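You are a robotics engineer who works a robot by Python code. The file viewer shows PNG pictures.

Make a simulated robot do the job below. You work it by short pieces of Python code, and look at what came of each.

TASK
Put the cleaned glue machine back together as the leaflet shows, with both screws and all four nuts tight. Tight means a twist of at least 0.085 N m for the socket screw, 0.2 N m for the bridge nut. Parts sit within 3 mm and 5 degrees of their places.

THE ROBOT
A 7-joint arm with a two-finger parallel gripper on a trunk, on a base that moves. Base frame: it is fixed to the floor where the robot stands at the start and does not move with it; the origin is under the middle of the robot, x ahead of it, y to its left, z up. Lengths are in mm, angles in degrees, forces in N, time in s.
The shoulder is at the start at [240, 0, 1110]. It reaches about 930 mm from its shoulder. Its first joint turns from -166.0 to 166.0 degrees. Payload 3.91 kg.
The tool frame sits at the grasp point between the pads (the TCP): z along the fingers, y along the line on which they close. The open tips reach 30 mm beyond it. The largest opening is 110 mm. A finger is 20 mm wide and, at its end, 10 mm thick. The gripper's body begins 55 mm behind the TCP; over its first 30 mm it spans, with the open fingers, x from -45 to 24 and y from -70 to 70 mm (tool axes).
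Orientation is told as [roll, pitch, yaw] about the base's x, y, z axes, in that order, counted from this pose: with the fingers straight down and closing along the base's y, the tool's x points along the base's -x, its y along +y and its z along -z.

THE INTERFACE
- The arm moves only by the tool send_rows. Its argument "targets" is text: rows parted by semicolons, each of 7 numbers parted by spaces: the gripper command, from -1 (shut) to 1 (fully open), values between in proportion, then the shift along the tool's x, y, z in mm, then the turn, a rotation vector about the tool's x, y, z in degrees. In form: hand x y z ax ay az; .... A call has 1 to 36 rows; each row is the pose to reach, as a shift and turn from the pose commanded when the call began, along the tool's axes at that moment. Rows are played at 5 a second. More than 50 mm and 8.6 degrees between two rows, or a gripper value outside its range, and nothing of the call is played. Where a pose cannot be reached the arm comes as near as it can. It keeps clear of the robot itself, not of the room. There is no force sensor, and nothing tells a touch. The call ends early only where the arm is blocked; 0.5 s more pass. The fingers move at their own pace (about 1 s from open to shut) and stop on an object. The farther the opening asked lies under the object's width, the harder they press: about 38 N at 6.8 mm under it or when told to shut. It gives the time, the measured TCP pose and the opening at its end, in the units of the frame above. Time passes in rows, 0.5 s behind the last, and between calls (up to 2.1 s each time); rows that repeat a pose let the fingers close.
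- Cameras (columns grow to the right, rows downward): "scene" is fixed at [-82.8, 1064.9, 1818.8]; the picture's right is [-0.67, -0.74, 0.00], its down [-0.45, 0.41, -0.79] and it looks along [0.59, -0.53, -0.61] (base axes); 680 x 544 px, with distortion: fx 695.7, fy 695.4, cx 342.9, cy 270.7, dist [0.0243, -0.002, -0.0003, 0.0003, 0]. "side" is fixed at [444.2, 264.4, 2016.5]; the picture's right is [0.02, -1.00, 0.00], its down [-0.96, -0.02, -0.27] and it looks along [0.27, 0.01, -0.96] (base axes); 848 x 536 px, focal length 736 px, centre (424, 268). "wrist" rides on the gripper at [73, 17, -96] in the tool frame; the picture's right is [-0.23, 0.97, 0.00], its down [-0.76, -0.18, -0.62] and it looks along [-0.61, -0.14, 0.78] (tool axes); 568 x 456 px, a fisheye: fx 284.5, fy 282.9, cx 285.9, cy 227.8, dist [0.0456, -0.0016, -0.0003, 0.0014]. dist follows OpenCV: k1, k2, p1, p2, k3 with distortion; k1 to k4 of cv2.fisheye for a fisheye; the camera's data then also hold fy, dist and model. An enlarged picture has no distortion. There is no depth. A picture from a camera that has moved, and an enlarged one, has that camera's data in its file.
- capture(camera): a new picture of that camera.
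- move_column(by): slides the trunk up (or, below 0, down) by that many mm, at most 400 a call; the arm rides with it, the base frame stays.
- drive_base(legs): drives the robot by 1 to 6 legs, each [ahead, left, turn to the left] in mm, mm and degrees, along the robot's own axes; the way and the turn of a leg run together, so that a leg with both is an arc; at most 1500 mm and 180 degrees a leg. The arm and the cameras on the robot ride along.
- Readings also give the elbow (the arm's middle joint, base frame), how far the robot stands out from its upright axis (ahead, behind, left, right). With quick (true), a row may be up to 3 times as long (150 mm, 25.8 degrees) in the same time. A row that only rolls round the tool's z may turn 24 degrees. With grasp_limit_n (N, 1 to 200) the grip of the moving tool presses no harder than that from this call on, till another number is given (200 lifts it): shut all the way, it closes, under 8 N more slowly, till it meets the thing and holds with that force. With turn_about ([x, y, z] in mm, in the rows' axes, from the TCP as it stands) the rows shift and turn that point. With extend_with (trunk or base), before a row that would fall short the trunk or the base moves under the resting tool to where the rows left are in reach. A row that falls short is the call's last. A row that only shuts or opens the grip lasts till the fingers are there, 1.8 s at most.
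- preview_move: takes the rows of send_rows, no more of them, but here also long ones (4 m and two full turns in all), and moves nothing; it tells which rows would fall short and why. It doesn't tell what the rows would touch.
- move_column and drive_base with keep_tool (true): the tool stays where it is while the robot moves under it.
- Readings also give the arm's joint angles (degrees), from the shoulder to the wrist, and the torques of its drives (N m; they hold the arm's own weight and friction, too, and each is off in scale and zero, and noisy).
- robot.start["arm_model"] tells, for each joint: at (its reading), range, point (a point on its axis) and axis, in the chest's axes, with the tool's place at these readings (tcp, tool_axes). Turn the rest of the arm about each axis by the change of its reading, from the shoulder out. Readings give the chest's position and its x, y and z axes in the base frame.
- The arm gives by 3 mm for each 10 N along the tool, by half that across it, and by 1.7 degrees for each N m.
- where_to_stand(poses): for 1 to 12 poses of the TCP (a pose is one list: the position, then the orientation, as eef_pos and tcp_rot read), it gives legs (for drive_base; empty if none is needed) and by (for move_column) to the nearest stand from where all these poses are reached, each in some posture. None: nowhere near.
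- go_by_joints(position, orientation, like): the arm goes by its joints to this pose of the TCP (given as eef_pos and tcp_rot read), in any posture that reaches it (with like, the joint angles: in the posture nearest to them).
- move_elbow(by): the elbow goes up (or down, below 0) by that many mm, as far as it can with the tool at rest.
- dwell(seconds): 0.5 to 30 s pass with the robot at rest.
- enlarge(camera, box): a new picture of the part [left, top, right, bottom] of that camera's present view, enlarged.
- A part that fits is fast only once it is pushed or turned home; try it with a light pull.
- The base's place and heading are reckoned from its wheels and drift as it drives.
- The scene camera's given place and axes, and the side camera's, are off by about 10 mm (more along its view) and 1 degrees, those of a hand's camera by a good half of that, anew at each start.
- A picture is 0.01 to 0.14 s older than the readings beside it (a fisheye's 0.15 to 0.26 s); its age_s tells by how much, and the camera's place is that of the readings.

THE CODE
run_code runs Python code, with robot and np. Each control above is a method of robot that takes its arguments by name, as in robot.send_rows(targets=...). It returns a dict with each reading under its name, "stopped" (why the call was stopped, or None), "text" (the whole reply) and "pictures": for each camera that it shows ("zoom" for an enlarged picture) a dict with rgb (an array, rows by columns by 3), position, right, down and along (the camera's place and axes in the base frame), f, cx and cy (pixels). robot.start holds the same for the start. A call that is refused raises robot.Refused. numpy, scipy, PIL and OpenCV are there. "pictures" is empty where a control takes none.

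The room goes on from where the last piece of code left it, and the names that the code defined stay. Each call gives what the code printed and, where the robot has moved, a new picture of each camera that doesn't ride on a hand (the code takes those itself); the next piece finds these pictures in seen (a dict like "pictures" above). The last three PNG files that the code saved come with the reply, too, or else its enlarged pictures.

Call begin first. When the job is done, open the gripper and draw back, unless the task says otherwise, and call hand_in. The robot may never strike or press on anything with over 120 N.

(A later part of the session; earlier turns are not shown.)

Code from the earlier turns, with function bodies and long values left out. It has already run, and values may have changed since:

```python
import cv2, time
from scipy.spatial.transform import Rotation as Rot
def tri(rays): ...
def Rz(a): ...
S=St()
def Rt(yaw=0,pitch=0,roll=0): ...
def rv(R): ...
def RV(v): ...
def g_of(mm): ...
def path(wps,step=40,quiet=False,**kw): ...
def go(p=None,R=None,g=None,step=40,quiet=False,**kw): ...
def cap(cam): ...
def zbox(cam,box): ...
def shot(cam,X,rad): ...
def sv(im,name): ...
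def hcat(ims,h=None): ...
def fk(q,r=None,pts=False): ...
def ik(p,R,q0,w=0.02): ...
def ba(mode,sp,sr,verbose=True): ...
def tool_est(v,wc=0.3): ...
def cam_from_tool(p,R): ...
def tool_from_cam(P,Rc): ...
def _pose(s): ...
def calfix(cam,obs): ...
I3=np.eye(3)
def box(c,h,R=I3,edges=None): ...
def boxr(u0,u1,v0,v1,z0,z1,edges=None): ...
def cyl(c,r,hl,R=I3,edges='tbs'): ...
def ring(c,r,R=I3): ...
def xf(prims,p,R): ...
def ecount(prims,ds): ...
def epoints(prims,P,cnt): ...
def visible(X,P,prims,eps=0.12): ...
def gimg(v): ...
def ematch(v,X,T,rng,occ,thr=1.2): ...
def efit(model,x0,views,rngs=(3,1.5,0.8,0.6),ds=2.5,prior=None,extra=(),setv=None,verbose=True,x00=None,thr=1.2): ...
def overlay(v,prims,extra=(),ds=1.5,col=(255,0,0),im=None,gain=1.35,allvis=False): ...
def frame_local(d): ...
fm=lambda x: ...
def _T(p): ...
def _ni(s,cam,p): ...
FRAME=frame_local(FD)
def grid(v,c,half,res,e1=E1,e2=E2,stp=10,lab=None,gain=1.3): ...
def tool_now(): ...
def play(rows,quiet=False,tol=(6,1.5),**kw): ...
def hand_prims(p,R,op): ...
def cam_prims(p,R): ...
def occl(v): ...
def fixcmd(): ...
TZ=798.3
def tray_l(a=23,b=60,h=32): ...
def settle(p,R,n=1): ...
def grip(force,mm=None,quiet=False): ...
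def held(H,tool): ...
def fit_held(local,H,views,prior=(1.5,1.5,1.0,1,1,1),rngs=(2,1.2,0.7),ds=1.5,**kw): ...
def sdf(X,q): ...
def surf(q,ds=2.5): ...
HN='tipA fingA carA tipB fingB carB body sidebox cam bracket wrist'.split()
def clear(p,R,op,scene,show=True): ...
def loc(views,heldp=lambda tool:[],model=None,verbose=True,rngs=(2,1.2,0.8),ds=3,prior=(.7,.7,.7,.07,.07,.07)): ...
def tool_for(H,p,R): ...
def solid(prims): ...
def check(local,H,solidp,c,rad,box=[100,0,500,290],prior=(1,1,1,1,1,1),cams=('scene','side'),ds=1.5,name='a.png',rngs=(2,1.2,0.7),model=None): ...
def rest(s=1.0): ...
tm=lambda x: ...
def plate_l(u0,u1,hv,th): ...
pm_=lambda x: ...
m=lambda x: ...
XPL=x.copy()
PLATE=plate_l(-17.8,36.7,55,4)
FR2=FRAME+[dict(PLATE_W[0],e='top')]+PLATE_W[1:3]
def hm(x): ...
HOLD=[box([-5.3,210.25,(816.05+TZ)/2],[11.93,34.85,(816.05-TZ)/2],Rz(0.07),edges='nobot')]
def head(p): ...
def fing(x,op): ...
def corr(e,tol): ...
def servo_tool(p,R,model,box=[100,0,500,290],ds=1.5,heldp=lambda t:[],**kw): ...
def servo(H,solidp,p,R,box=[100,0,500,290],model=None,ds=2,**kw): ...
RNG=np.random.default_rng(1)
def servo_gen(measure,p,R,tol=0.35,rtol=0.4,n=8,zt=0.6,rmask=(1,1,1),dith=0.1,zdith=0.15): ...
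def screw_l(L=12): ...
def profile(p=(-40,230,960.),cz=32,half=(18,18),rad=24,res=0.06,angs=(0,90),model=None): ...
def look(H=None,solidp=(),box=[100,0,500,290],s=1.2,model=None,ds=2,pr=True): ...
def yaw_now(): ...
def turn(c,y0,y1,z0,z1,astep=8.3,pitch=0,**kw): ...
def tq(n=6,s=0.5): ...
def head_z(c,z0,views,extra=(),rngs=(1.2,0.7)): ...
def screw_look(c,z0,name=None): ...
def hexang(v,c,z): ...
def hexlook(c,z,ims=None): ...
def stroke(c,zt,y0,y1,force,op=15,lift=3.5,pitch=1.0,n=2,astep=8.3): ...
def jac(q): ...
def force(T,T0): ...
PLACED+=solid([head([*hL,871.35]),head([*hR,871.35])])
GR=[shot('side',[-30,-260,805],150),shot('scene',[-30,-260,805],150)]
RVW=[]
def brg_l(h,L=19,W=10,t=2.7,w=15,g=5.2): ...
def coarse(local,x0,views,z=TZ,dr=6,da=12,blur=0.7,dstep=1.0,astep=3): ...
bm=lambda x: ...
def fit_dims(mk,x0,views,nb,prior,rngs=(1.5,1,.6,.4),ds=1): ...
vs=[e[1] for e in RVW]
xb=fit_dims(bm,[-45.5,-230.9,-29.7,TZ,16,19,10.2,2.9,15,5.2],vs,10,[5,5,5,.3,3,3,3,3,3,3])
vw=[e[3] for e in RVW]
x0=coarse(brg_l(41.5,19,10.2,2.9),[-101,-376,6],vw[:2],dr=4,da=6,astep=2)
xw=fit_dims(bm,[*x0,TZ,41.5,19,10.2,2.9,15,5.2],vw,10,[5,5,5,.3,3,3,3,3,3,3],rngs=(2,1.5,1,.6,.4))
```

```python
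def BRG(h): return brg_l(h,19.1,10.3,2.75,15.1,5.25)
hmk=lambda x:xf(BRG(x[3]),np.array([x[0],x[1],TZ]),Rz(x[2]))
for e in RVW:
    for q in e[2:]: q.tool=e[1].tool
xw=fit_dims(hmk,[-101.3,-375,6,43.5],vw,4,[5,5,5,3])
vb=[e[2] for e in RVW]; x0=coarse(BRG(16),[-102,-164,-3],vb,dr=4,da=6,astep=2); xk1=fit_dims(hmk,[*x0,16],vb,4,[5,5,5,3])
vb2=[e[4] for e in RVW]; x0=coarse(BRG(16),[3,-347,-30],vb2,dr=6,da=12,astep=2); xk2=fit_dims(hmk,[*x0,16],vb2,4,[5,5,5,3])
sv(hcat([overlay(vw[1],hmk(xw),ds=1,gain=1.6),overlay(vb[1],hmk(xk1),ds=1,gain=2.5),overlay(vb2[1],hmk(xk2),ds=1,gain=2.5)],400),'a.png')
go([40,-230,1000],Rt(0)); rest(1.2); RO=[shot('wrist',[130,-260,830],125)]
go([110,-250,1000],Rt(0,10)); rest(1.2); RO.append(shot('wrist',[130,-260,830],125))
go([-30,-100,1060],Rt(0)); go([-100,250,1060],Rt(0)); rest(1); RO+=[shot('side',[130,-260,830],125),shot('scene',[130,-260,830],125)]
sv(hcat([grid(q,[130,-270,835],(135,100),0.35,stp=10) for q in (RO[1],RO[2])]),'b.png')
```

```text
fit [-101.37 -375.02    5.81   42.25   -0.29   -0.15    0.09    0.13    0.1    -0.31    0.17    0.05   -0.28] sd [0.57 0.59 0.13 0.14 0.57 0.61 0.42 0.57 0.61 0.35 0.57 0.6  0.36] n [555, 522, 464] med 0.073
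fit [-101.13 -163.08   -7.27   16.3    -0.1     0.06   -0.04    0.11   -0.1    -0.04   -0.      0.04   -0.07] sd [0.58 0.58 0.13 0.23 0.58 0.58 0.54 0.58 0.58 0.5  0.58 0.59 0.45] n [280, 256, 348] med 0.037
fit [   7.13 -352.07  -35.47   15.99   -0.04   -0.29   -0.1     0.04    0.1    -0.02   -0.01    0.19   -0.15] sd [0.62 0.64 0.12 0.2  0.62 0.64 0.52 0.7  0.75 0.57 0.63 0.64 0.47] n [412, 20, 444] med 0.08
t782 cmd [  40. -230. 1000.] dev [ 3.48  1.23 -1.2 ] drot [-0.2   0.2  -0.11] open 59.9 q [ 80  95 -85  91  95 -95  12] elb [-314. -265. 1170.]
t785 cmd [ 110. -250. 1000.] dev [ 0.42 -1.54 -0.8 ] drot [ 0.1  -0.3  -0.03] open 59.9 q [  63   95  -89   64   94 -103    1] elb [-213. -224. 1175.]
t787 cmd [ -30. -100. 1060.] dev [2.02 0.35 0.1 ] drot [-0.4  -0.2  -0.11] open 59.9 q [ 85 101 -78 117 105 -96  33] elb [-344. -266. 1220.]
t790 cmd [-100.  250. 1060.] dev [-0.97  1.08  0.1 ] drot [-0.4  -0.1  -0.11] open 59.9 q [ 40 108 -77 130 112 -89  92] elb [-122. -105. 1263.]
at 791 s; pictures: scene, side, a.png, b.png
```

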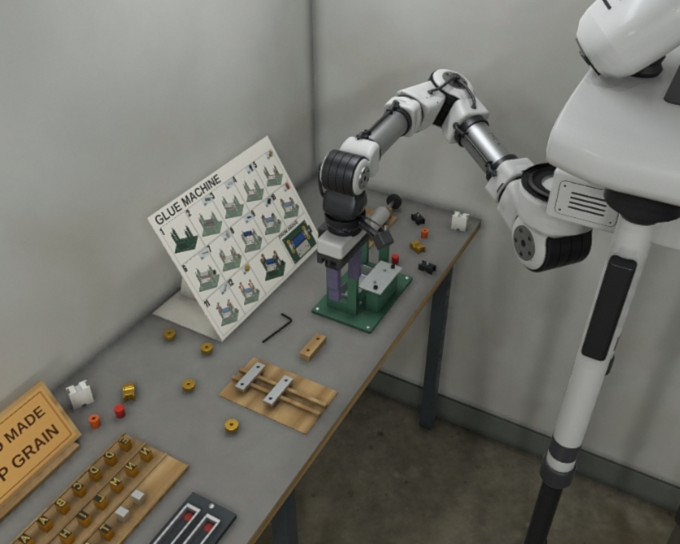

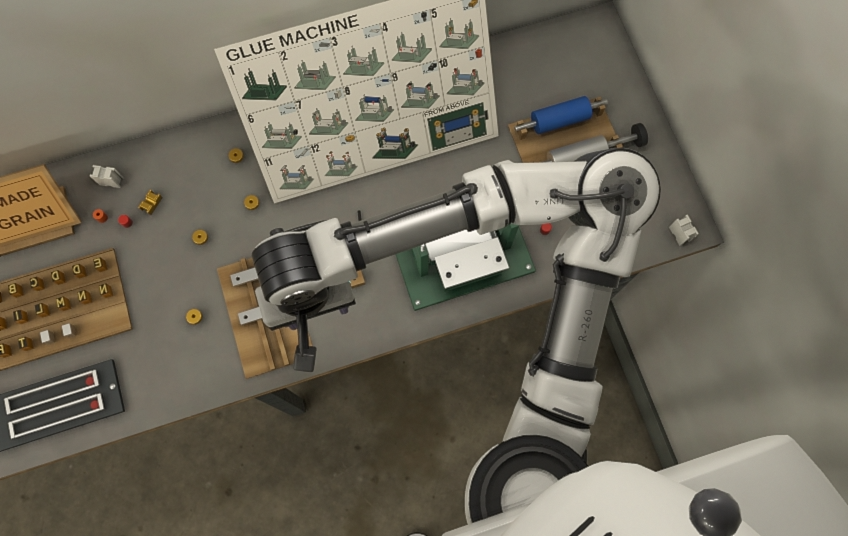

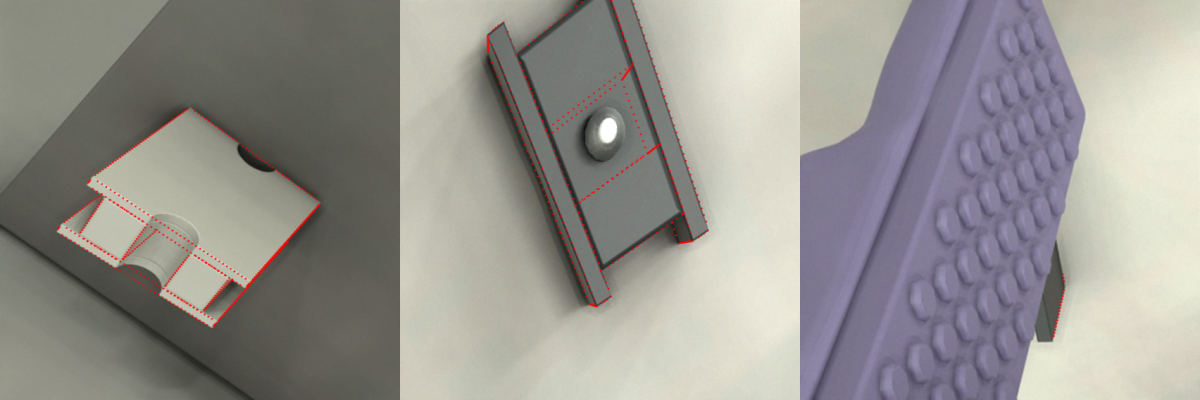

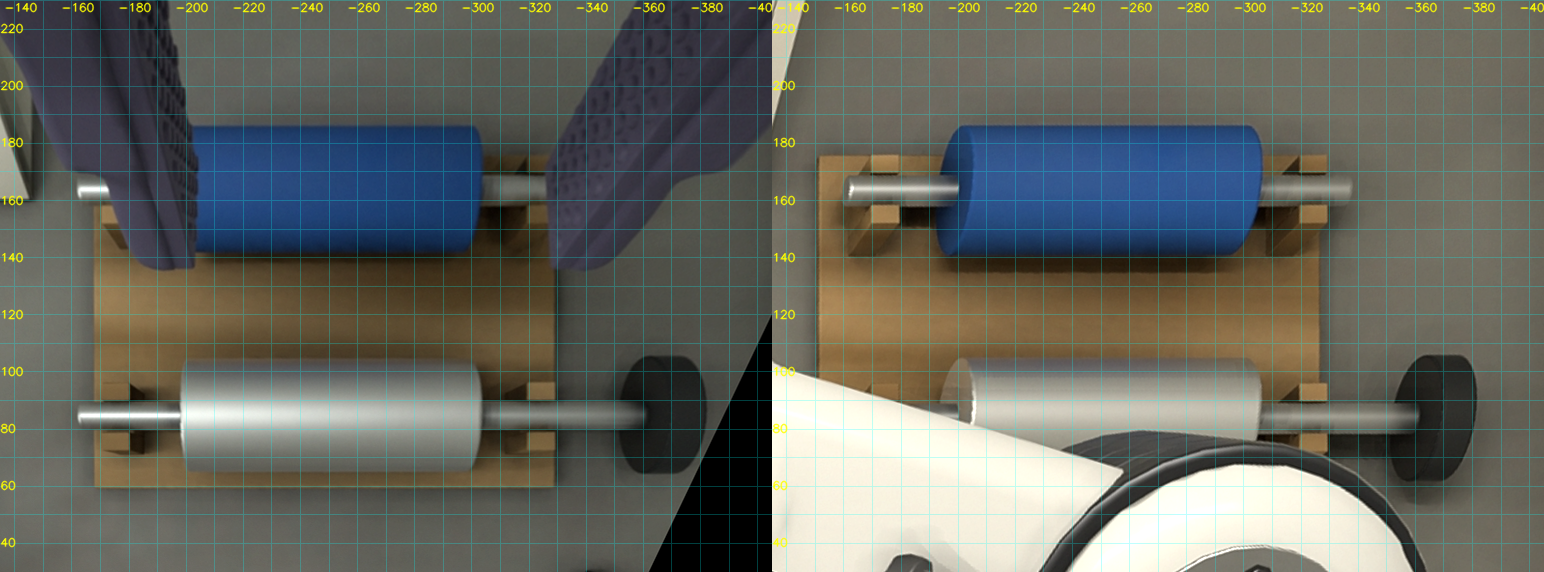

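```python
RY=Rot.from_euler('x',-90,degrees=True).as_matrix()   # cylinder axis along +v
def cylv(v0,v1,r,edges='tbs'): return cyl([0,(v0+v1)/2,0],r,abs(v1-v0)/2,RY,edges)
def steel_l(r=20,hl=50,k0=111,k1=124,kr=21): return [cylv(-hl,hl,r),cylv(hl,87.5,5,'ts'),cylv(-k0,-hl,5,'s'),cylv(-k1,-k0,kr)]
def blue_l(r=22,hl=50): return [cylv(-hl,hl,r),cylv(hl,87.5,5,'ts'),cylv(-87.5,-hl,5,'bs')]
rm=lambda x:xf(steel_l(*x[4:9]),x[:3],Rz(x[3]))+xf(blue_l(*x[13:15]),x[9:12],Rz(x[12]))
xr=efit(rm,[85,-249.5,835,0,20,50,111,124,21,164.3,-249.5,835,0,22,50],RO,rngs=(3,2,1.2,.7),ds=2)
sv(hcat([overlay(q,rm(xr)) for q in RO[1:]],450),'a.png')
vs_,vc_=cap('side'),cap('scene')
for k,(a,b) in dict(leafTL=((215,48),(148,216)),leafBL=((275,202),(223,340)),leafBR=((498,137),(323,241)),corner=((722,243),(481,220)),back=((612,0),(315,174)),sign=((45,165),(41,380))).items(): print(k,tri([vs_.ray(a),vc_.ray(b)]))
print(vc_.onz((268,137),1078),vc_.onz((153,313),TZ))
```

```text
fit [  85.36 -249.91  829.04    0.07   20.13   49.96  112.96  124.26   20.77  165.93 -250.28  828.56   -0.01   21.01   49.89] sd [0.05 0.07 0.14 0.03 0.04 0.08 0.13 0.16 0.06 0.13 0.1  0.24 0.05 0.04 0.08] n [526, 517, 582, 201] med 0.151
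leafTL (array([ 322.08,  282.14, 1069.67]), array([0.14, 0.14]))
leafBL (array([173.83, 282.28, 806.68]), array([0.7, 0.7]))
leafBR (array([ 168.91, -132.11,  812.35]), array([1.11, 1.11]))
corner (array([-139.41, -439.18,  799.1 ]), array([0.62, 0.62]))
back (array([ 380.53, -446.1 ,  794.96]), array([0.15, 0.15]))
sign (array([305.37, 611.53, 917.89]), array([0.5, 0.5]))
[ 300.38 -108.35 1078.  ] [368.84 279.16 798.3 ]
at 791 s; pictures: a.png
```

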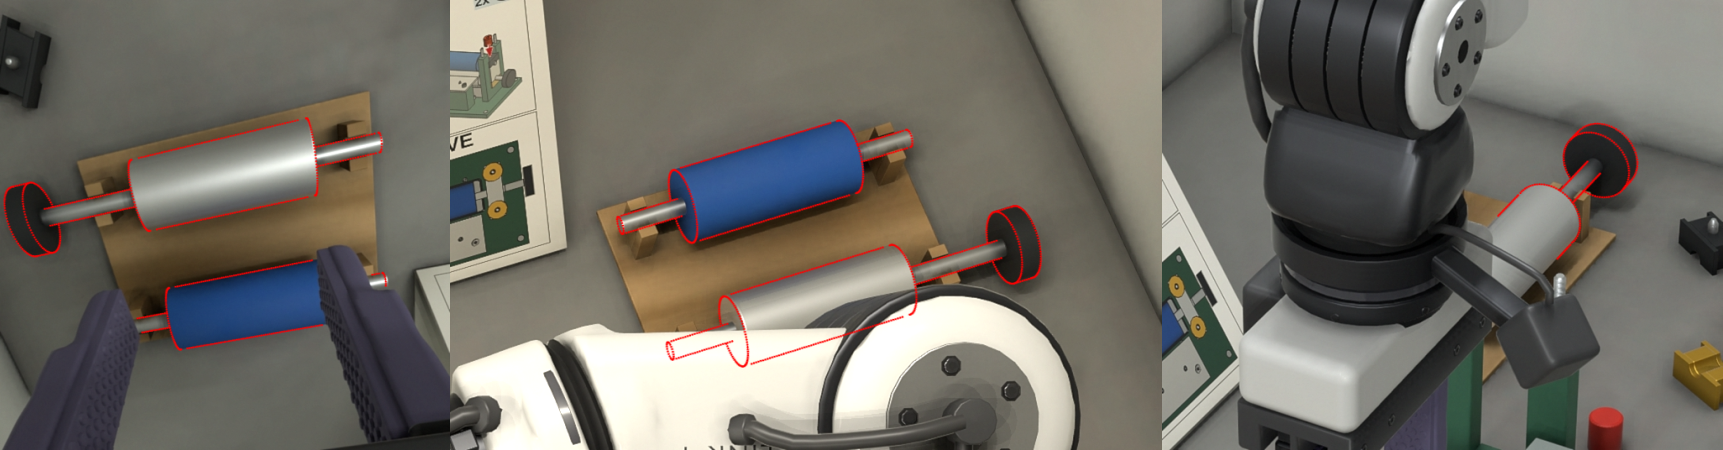

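```python
def slab(p0,p1,v0,v1,th):
    p0=np.array(p0,float);p1=np.array(p1,float);d=p1-p0;L=np.linalg.norm(d);d/=L
    R=np.array([[d[1],0,d[0]],[0,1,0],[-d[0],0,d[1]]]); c=(p0+p1)/2
    return box(np.array([c[0],(v0+v1)/2,c[1]])+R[:,0]*th/2,[th/2,(v1-v0)/2,L/2],R,edges='')
ENV=dict(table=[boxr(-139,380,-440,1500,760,TZ,'')],wallR=[boxr(-1500,500,-600,-440,0,2200,'')],wallB=[boxr(376,500,-600,1500,0,2200,'')],
 leaf=[slab((166,798),(322,1072),-134,284,10),boxr(170,372,-134,284,TZ,806,'')],sign=[slab((235,798),(305,920),606,900,25)],types=[boxr(20,178,565,1000,TZ,838,'')],
 rack=[boxr(-112,88,293,410,TZ,821,'')],holder=solid(HOLD),key=[boxr(60,110,135,240,TZ,805,'')],rollrack=[boxr(55,192,-335,-165,TZ,802,'')]+[boxr(u-12,u+12,-250+s*75-6,-250+s*75+6,TZ,835,'') for u in (85.4,165.9) for s in (-1,1)],
 redR=[cyl([-23,-151,808],9.5,10.5,edges='')],redL=[cyl([220,539,808],9.5,10.5,edges='')])
STEEL=steel_l(20,50,113,124.3,20.8); BLUE=blue_l(21,50)
def BLK(): return [boxr(-19.1,19.1,s*10.3,s*7.55,0,16) for s in (-1,1)]+[boxr(-15.1,15.1,-7.55,7.55,0,16),cyl([0,0,19],2.5,3,edges='')]
SPR=[cyl([0,0,10],9,10)]; NUT=[cyl([0,0,9],12.5,5)]
PARTS=dict(brassR=[BRG(16),np.array([-45.5,-230.85,TZ]),-29.8],brassL=[BRG(16),np.array([240,490,TZ]),-40],whiteR=[BRG(42),np.array([-101.4,-375,TZ]),5.8],whiteL=[BRG(42),np.array([305,545,TZ]),60],
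 black1=[BLK(),np.array([-101.1,-163.1,TZ]),-7.3],black2=[BLK(),np.array([7.1,-352.1,TZ]),-35.5],sprR=[SPR,np.array([-38,-291,TZ]),0],sprL=[SPR,np.array([243,578,TZ]),0],
 steel=[STEEL,np.array([85.36,-249.9,829]),0.07],blue=[BLUE,np.array([165.9,-250.3,828.7]),0],
 nut1=[NUT,np.array([16,465,TZ]),0],nut2=[NUT,np.array([150,422,TZ]),0],nut3=[NUT,np.array([185,321,TZ]),0],nut4=[NUT,np.array([280,325,TZ]),0])
def part_w(n): l,p,y=PARTS[n]; return xf(l,p,Rz(y))
def world(skip=()):
    W_=dict(ENV); W_['frame']=FRAME; W_['placed']=PLACED
    for n in PARTS:
        if n not in skip: W_[n]=part_w(n)
    return W_
def clearw(p,R,op,skip=(),lim=15,q=None,arm=True):
    W_=world(skip); out={}
    Xs={n:surf(h,3) for n,h in zip(HN,hand_prims(p,R,op)+cam_prims(p,R))}
    rads={}
    if arm:
        if q is None: q,e=ik(np.array(p,float),R,np.array(S.last['joint angles'],float))
        pts=fk(q,pts=True)[2]; l=np.linspace(0,1,16)[:,None]
        Xs['upper']=pts[1]+(pts[3]-pts[1])*l; Xs['fore']=pts[3]+(pts[5]-pts[3])*l; Xs['elbow']=pts[3:4]; Xs['wristj']=pts[5:6]; rads=dict(upper=65,fore=60,elbow=95,wristj=65)
    for n,X in Xs.items():
        for k,pr in W_.items():
            d=min(sdf(X,s).min() for s in pr if s['t']!='r')-rads.get(n,0)
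            if d<lim: out[n+'/'+k]=round(float(d),1)
    print('clear',out,np.round(q).astype(int) if arm else ''); return out
def find_part(n,rad=32,search=True,dr=4,da=6,name=None,views=None):
    """fit a part on the table in a wrist view; tool pose from the readings"""
    l,p,y=PARTS[n]; h=max(q['c'][2]+q['h'][2] for q in l)
    vs=views or [shot('wrist',p+[0,0,h/2],rad)]
    x0=coarse(l,[p[0],p[1],y],vs,z=p[2],dr=dr,da=da,astep=2) if search else [p[0],p[1],y]
    x=efit(lambda x:xf(l,np.array([x[0],x[1],p[2]]),Rz(x[2])),x0,vs,rngs=(1.5,1,.6),ds=1,prior=[5,5,5])
    PARTS[n][1]=np.array([x[0],x[1],p[2]]); PARTS[n][2]=x[2]
    if name: sv(hcat([overlay(q,part_w(n),ds=1,gain=1.7) for q in vs],450),name)
    return vs
GB=[215,110,365,250]
pg=PARTS['brassR'][1]+[0,0,39.5]; Rg=Rt(PARTS['brassR'][2]); clearw(pg,Rg,32,['brassR'])
path([([-60,-100,1060],None,g_of(32)),(pg+[0,0,120],Rg),(pg+[0,0,22],)]); rest(1.2)
find_part('brassR',search=False)
pg=PARTS['brassR'][1]+[0,0,39.5]; Rg=Rt(PARTS['brassR'][2]); go(pg,Rg,step=8,quiet=True)
t,w=servo_tool(pg,Rg,part_w('brassR'),box=GB,ds=1,tol=(0.6,0.6),zt=0.6)
v=shot('scene',pg-[0,0,25],35); v.tool=t; sv(hcat([overlay(w,part_w('brassR')),overlay(v,part_w('brassR'))],500),'a.png')
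```

```text
clear {'tipA/table': 9.0, 'tipB/table': 9.0} [  91   96 -109  106   90  -70   43]
t795 cmd [ -45.5  -230.85  859.8 ] dev [ 0.07  0.51 -0.4 ] drot [ 0.09 -0.05 -0.11] open 31.6 q [ 94  84 -98 106  82 -84  43] elb [-403. -275. 1103.]
fit [ -45.66 -230.85  -29.7 ] sd [0.07 0.06 0.19] n [406] med 0.096
  err [-1.51 -0.54  1.31] [0.02 0.1  0.18]
  err [0.27 0.39 0.3 ] [ 0.03  0.09 -0.38]
at 800 s; pictures: scene, side, a.png
```

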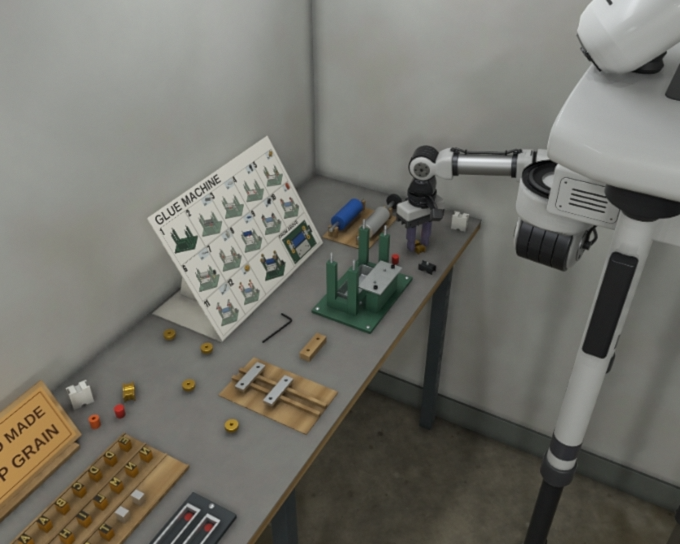

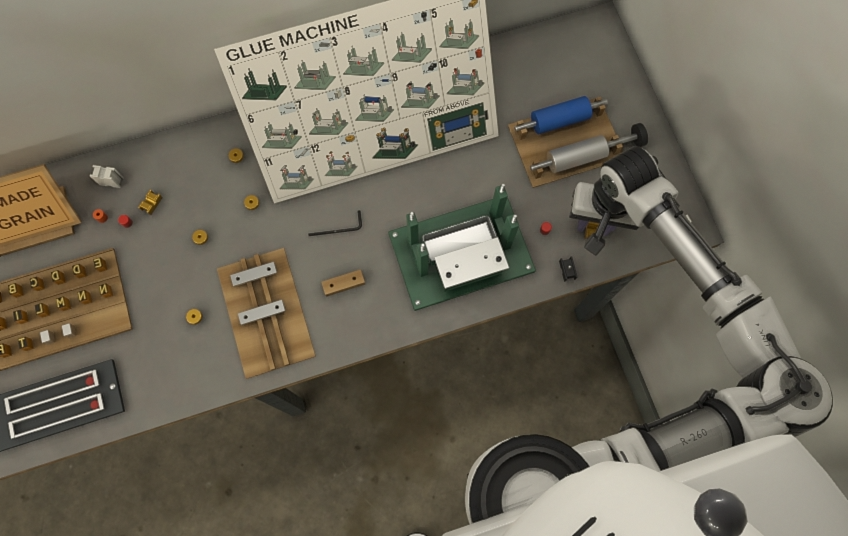

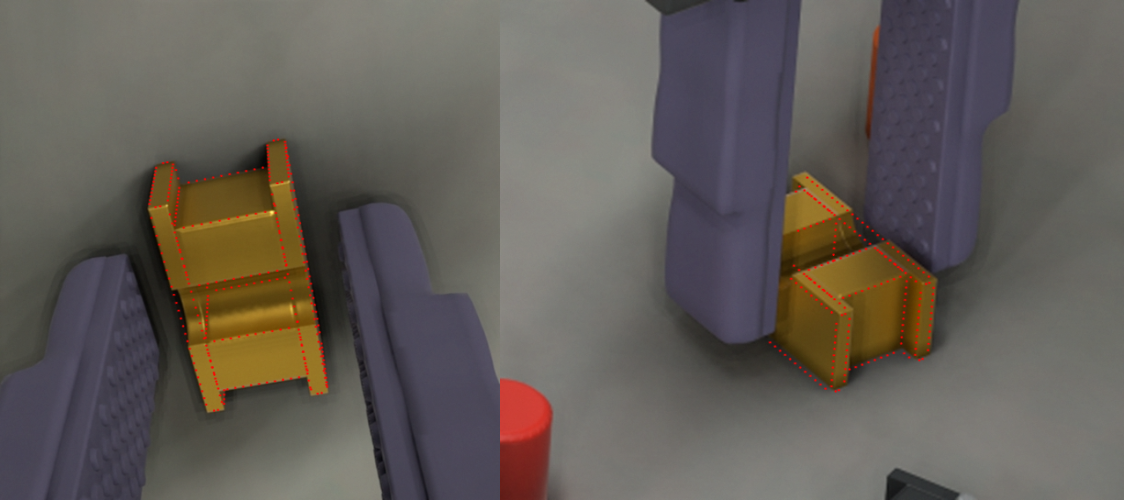

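```python
def take(n,t,force=28,lift=40,center=True,name='a.png',prior=(.7,.4,.4,.4,1,.6),box=GB):
    """t: tool pose measured at the grasp"""
    grip(7,quiet=True); rest(0.6); grip(force,quiet=True); rest(0.4); print('opening',S.last['opening'])
    l,p,y=PARTS[n]; Hp=t[1].T@(p-t[0]); HR=t[1].T@Rz(y)
    if center: Hp=Hp*[1,0,1]
    path([(S.p+[0,0,6],None,None,3),(S.p+[0,0,lift],None,None,15)],quiet=True); rest(1.2)
    w=zbox('wrist',box); w.pose(); H=fit_held(l,(Hp,HR),[w],prior=prior,rngs=(1.5,1,.5),ds=0.8)
    print('H',Hp,'->',H[0],'part rot',rv(held(H,w.tool)[1]))
    if name: sv(overlay(w,xf(l,*held(H,w.tool)),ds=1,gain=1.6),name)
    return H
H=take('brassR',t)
```

```text
Traceback (most recent call last):
  File "code77", line 12, in <module>
    H=take('brassR',t)
  File "code77", line 4, in take
    grip(7,quiet=True); rest(0.6); grip(force,quiet=True); rest(0.4); print('opening',S.last['opening'])
                                                           ~~~~^^^^^
  File "code37", line 3, in rest
    S.last=robot.dwell(seconds=s); return S.last
           ~~~~~~~~~~~^^^^^^^^^^^
Refused: 0.4 is not a number from 0.5 to 30
at 803 s; pictures: scene, side
```

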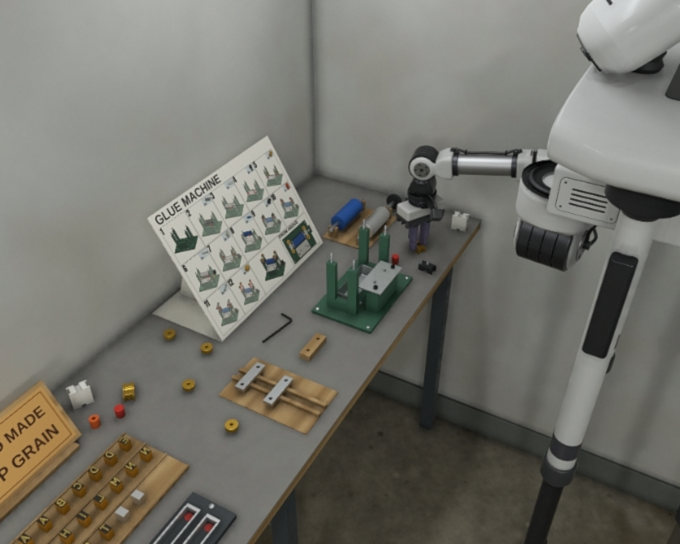

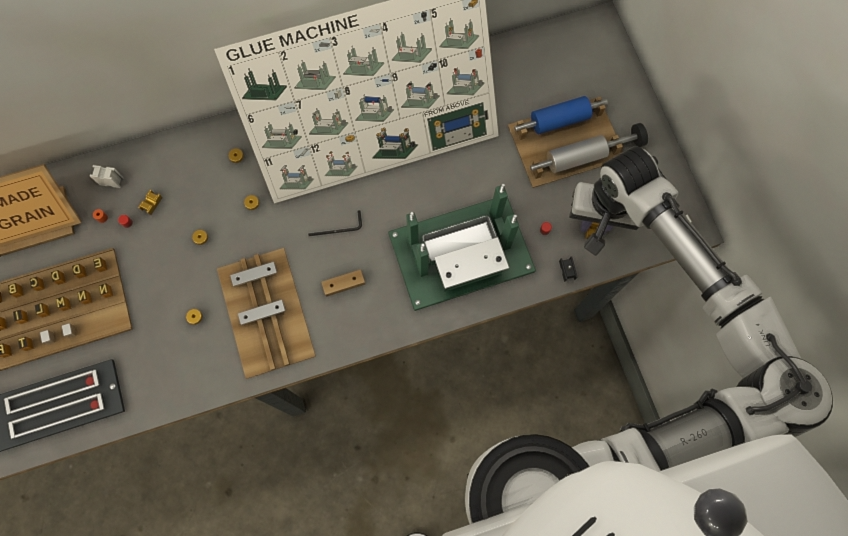

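```python
def rest(s=1.0):
    S.last=robot.dwell(seconds=max(0.5,s)); return S.last
H=take('brassR',t)
```

```text
opening 20.4
fit [ 0.01  0.09 -0.08  0.04  0.09  0.05] sd [0.19 0.1  0.29 0.32 0.41 0.22] n [389] med 0.068
H [ 0.02  0.   39.2 ] -> [ 0.02  0.09 39.28] part rot [  0.06   0.04 -29.65]
at 808 s; pictures: scene, side, a.png
```

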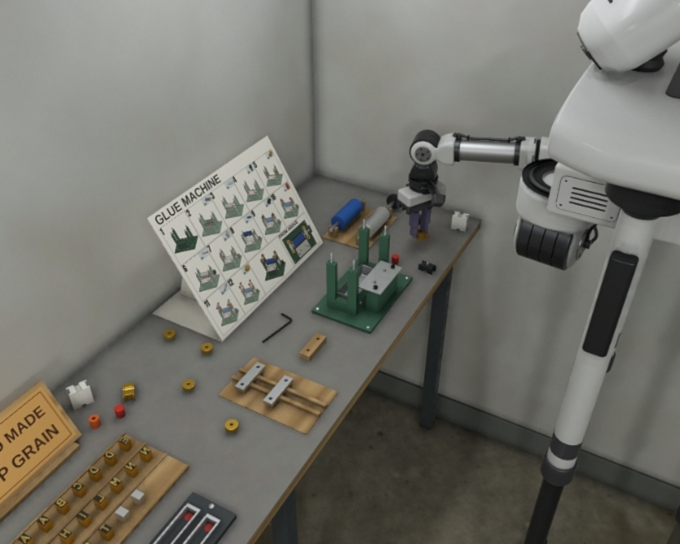

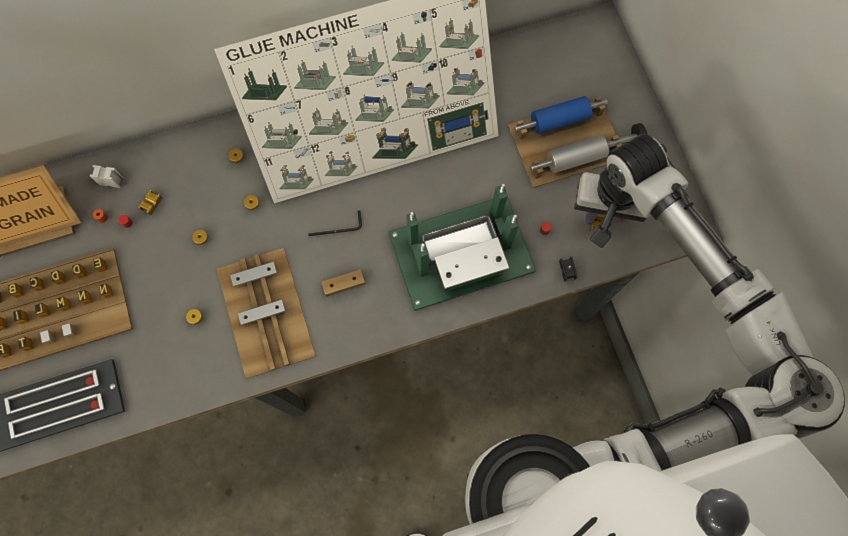

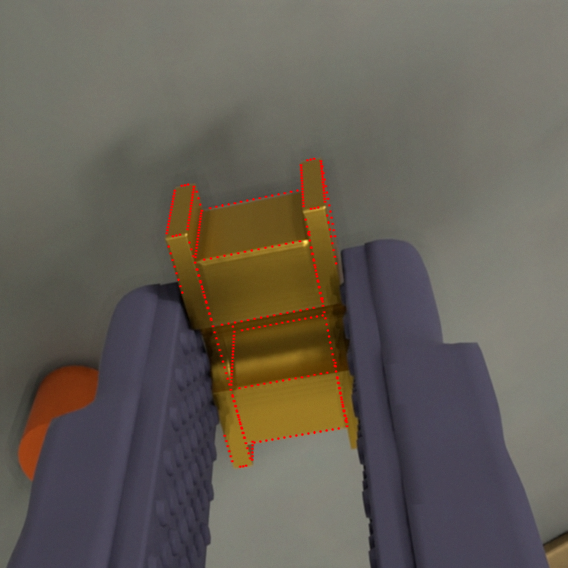

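```python
SV_=75.07
def to_slot(H,s,zb=933.0):
    pt,Rp=tool_for(H,[0,s*SV_,zb],I3); zs=max(S.p[2],975+H[0][2])
    path([([S.p[0],S.p[1],zs],),([pt[0],pt[1],zs],Rp),(pt+[0,0,8],None,None,15)])
    return pt,Rp
BS=solid(BRG(16))
pt,Rp=to_slot(H,-1)
t,w=look(H,BS,model=FRAME)
m=lambda x:xf(PLATE,np.array([x[0],x[1],871.4]),Rz(x[2])); x=efit(m,[XPL[0],XPL[1],XPL[5]],[w,shot('scene',[-55,0,875],75)],rngs=(1,.6),ds=1,extra=FRAME+PLACED[:8])
PLATE_W=m(x); FR2=FRAME+[dict(PLATE_W[0],e='top')]
NB=[190,70,390,250]
t,w=servo(H,BS,[0,-SV_,932],I3,box=NB,tol=0.3,rtol=0.4,zt=1.0,ds=1.2)
vs=[zbox('wrist',GB),shot('scene',[0,-SV_,935],42),shot('side',[0,-SV_,935],42)]
for q in vs: q.tool=t
sv(hcat([overlay(q,xf(BRG(16),*held(H,t))+FRAME,ds=1.5) for q in vs],560),'a.png')
```

```text
t811 cmd [ -0.11 -75.15 980.28] dev [ 0.6  -0.08  0.32] drot [ 0.02 -0.21  0.07] open 20.4 q [ 79  92 -86 117  93 -92  37] elb [-310. -265. 1167.]
tool [  1.28 -75.63 979.55] dev [ 1.4  -0.48 -0.72] drot [-0.04 -0.29  0.06] part [  1.6  -75.58 940.28] op 20.4
fit [-64.36   0.3   -0.13] sd [0.03 0.05 0.06] n [455, 555] med 0.094
  err [-1.53  0.57 -8.1 ] [-0.01  0.33 -0.07]
  err [ 0.32  0.25 -0.  ] [ 0.23 -0.13 -0.07]
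at 815 s; pictures: scene, side
```

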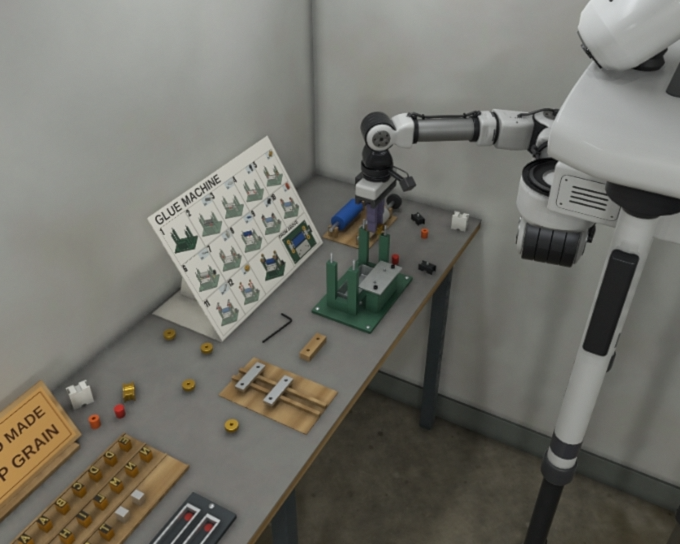

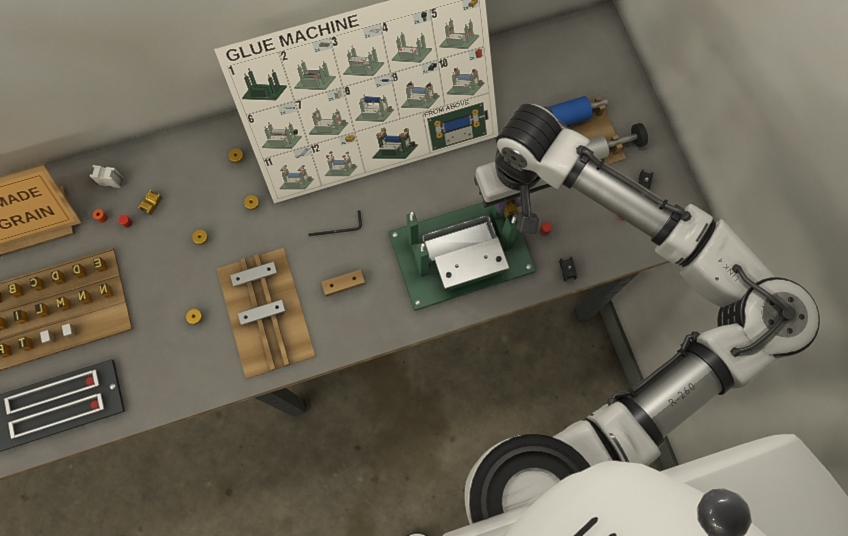

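View /workdir/runs/start0/a.png

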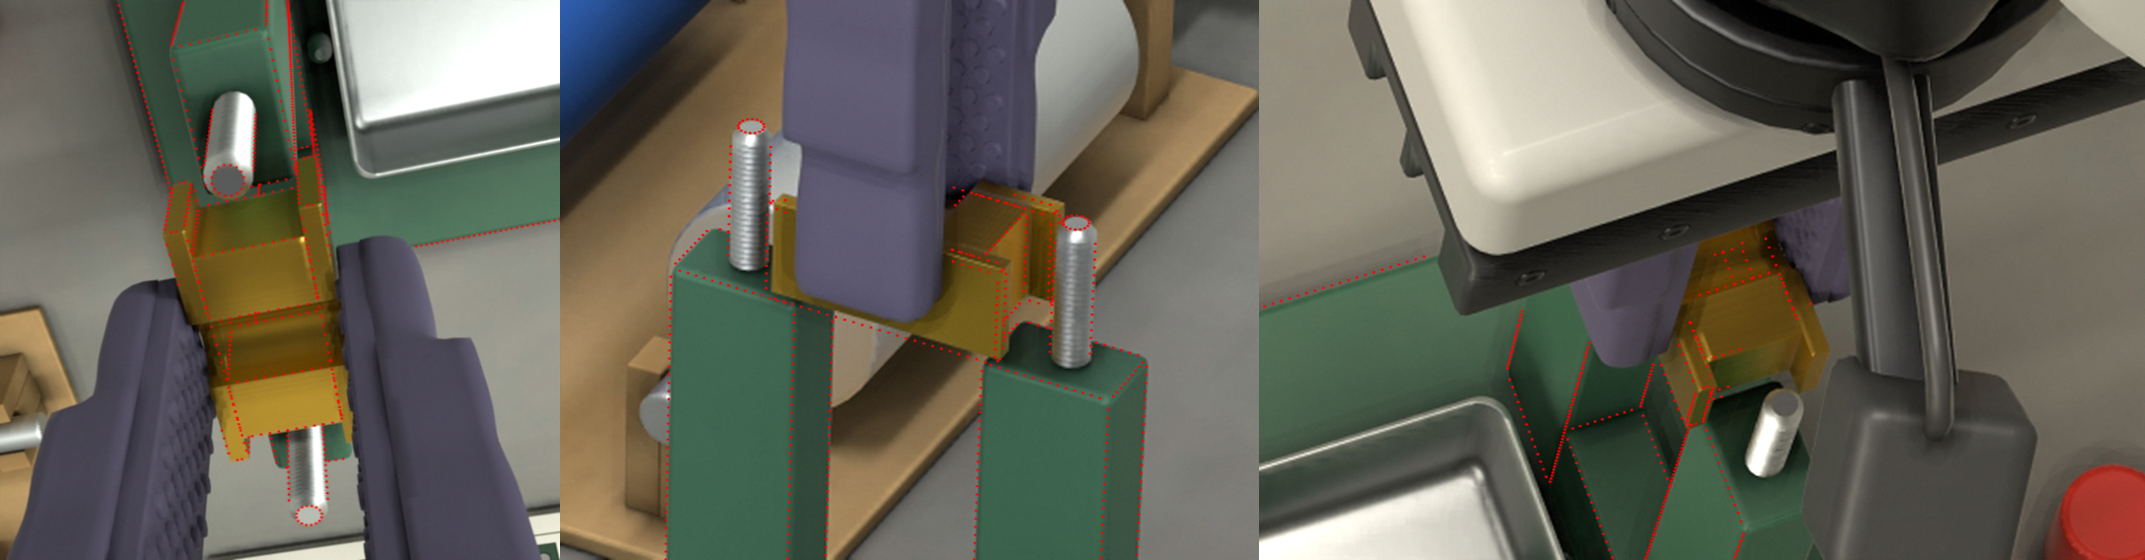

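```python
def feed(H,solidp,c,z_in,z_free,box=NB,step=1.5,maxn=14,model=None,block=1.7):
    """lower the held part until its origin is under z_in; z_free: lowest height that is surely free"""
    t,w=look(H,solidp,box=box,pr=False,s=0.5,model=model,ds=1.2); ph=held(H,t)[0]; devs=[ph-S.p]; dz0=devs[0][2]
    for i in range(maxn):
        d=np.mean(devs,0); tgt=np.array([c[0]-d[0],c[1]-d[1],S.p[2]-step])
        go(tgt,step=0.8,quiet=True); t,w=look(H,solidp,box=box,pr=False,model=model,ds=1.2,s=1.0); ph,Rh=held(H,t); lag=(ph-S.p)[2]-np.mean([x[2] for x in devs])
        print('  part',ph-[c[0],c[1],0],'lag',round(lag,2),'rot',rv(Rh))
        if ph[2]<z_in: return True,t
        if lag>block:
            print('  blocked'); devs.append((ph-S.p)*[1,1,0]+[0,0,d[2]]); go(S.p+[0,0,lag+1.0]+RNG.normal(0,.2,3)*[1,1,0],quiet=True)
        elif ph[2]>z_free: devs.append(ph-S.p)
    return False,t
ok,t=feed(H,BS,[0,-SV_],925,929.8)
vs=[zbox('wrist',GB),shot('scene',[0,-SV_,930],42)]
for q in vs: q.tool=t
sv(hcat([overlay(q,xf(BRG(16),*held(H,t)),extra=FRAME,ds=1.5) for q in vs],500),'a.png')
```

```text
part [  0.5    0.35 930.57] lag 0.06 rot [-0.22  0.12  0.12]
  part [  0.51   0.28 929.22] lag 0.18 rot [-0.22  0.14  0.04]
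  part [ -0.38   0.32 927.51] lag -0.03 rot [-0.2   0.09  0.12]
  part [  0.25   0.26 926.6 ] lag 0.56 rot [-0.25  0.01  0.02]
  part [  0.4    0.11 924.29] lag -0.25 rot [-0.24  0.1   0.05]
at 824 s; pictures: scene, side, a.png
```

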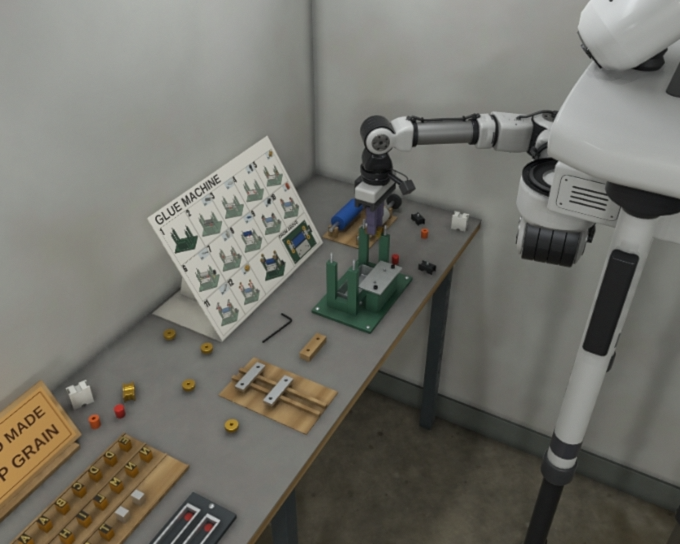

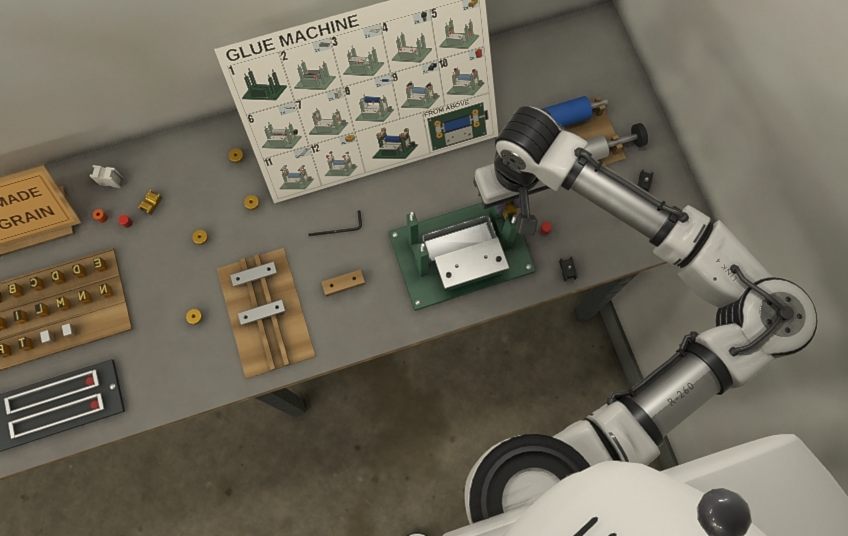

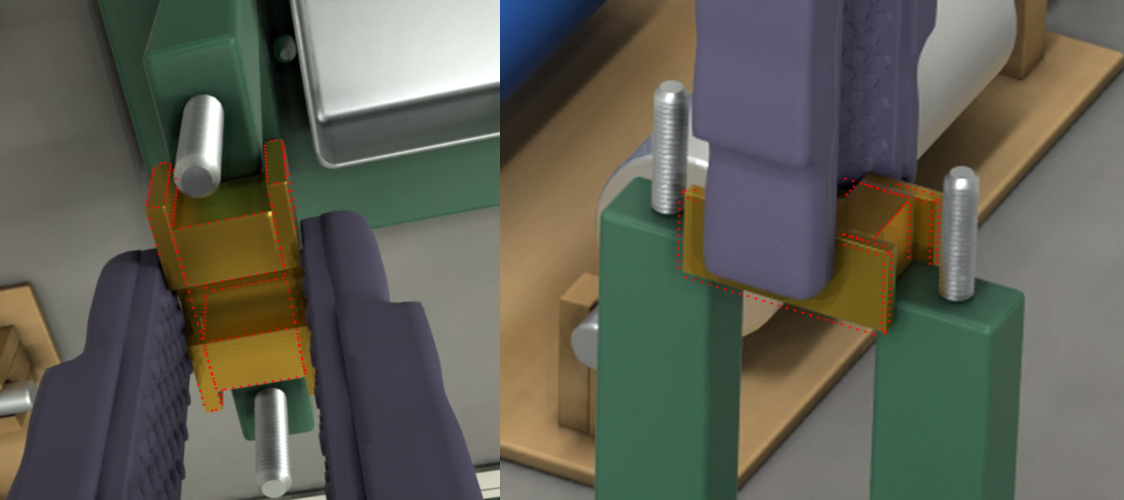

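```python
def lower(H,solidp,c,ztool,seg=20,step=3,box=[100,0,500,290],model=None):
    t,w=look(H,solidp,box=box,pr=False,s=0.5,model=model); dz=t[0][2]-S.p[2]
    while t[0][2]>ztool+0.9:
        e=np.array([c[0],c[1]])-held(H,t)[0][:2]; d=min(seg,t[0][2]-ztool)
        go(S.p+[*(e*0.5),-d],step=step,quiet=True); t,w=look(H,solidp,box=box,model=model)
        if t[0][2]-S.p[2]-dz>2.2: print('lagging!'); return False,t
    return True,t
ok,t=lower(H,BS,[0,-SV_],902.2)
vs=[zbox('wrist',GB),shot('scene',[0,-SV_,900],75)]
for q in vs: q.tool=t
sv(hcat([overlay(q,xf(BRG(16),*held(H,t)),extra=FRAME,ds=1.5) for q in vs],500),'a.png')
```

```text
tool [  0.57 -75.03 943.57] dev [ 2.13 -0.42 -1.11] drot [-0.24 -0.17  0.16] part [  0.57 -75.12 904.29] op 20.4
tool [  0.25 -75.5  924.41] dev [ 2.1  -0.92 -0.27] drot [-0.24 -0.32  0.08] part [  0.36 -75.59 885.13] op 20.4
tool [  0.15 -74.91 904.9 ] dev [ 2.17 -0.59  0.22] drot [-0.35 -0.37  0.06] part [  0.28 -75.07 865.63] op 20.4
tool [  0.12 -74.91 901.69] dev [ 2.28 -0.59 -0.29] drot [-0.31 -0.4   0.06] part [  0.28 -75.05 862.41] op 20.4
at 835 s; pictures: scene, side, a.png
```

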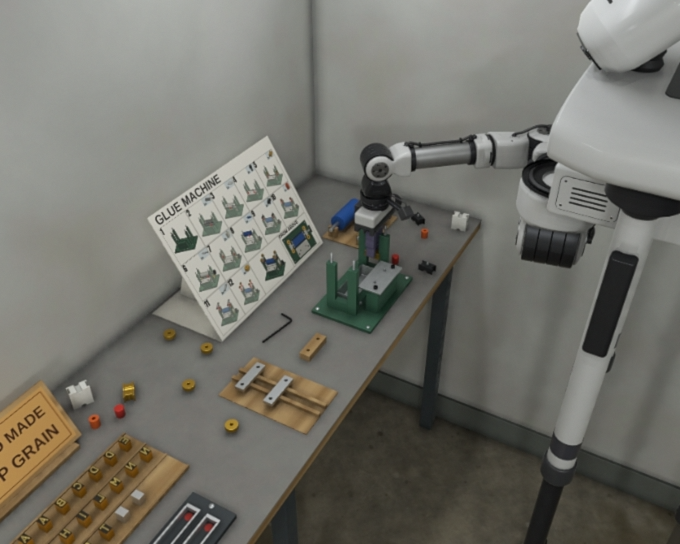

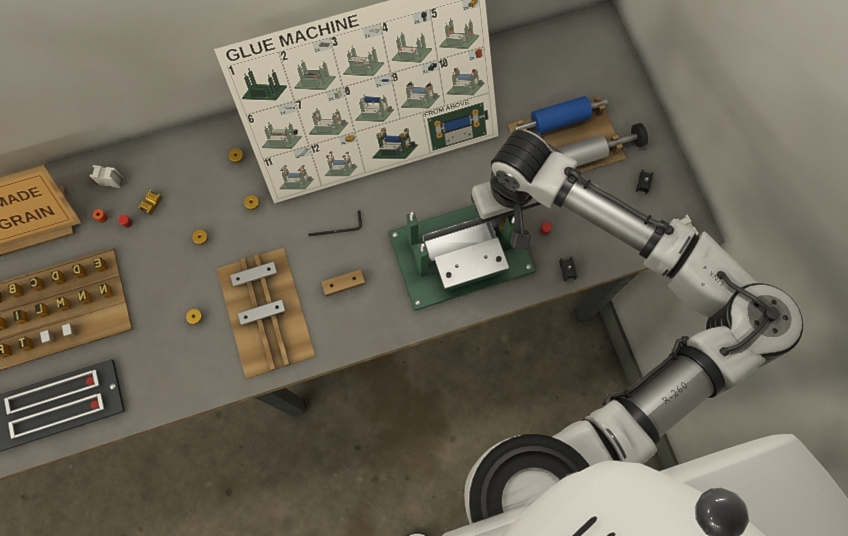

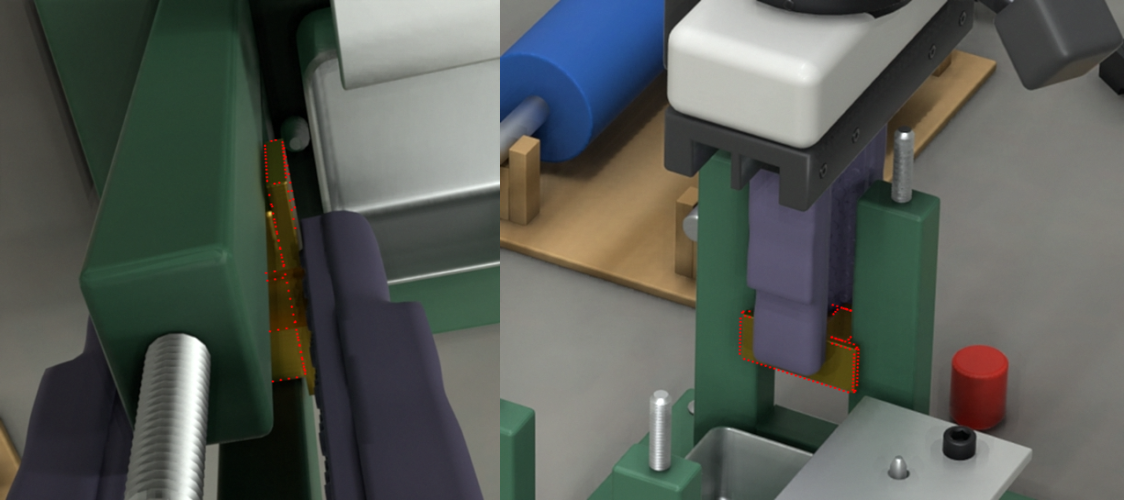

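```python
def release(op,up=None,step=10):
    path([(None,None,g_of(op)),(None,)],quiet=True); rest(0.8)
    if up: path([(S.p+[0,0,8],None,None,4),([S.p[0],S.p[1],up],None,None,25)],quiet=True)
def verify(l,p,views,R=I3,name='a.png',rngs=(2,1.2,.6),ds=1,h=450):
    m=lambda x:xf(l,np.array(p,float)+x[:3],RV(x[3:])@R); x=efit(m,np.zeros(6),views,rngs=rngs,ds=ds,prior=[2,2,3,3,3,3],extra=FRAME+PLACED)
    if name: sv(hcat([overlay(q,m(x),extra=FRAME+PLACED,ds=1.5,gain=1.7) for q in views],h),name)
    return x
release(28,1000)
go([-10,-10,1000],Rt(0)); t,w=look()
vs=[shot('wrist',[0,-SV_,843],32),shot('scene',[0,-SV_,843],32)]
for q in vs: q.tool=t
verify(BRG(16),[0,-SV_,834.5],vs)
```

```text
t839 cmd [ -10.  -10. 1000.] dev [ 0.25 -0.4  -0.8 ] drot [-0.1  -0.1  -0.21] open 28.5 q [ 74  92 -84 122  95 -94  48] elb [-276. -252. 1179.]
tool [ -9.09 -10.05 998.64] dev [ 0.91 -0.05 -1.36] drot [-0.08 -0.1  -0.15] op 28.5
fit [ 0.45  0.23  0.57  0.98  0.07 -0.13] sd [0.13 0.1  0.15 0.38 0.42 0.25] n [280, 194] med 0.123
at 841 s; pictures: scene, side, a.png
```

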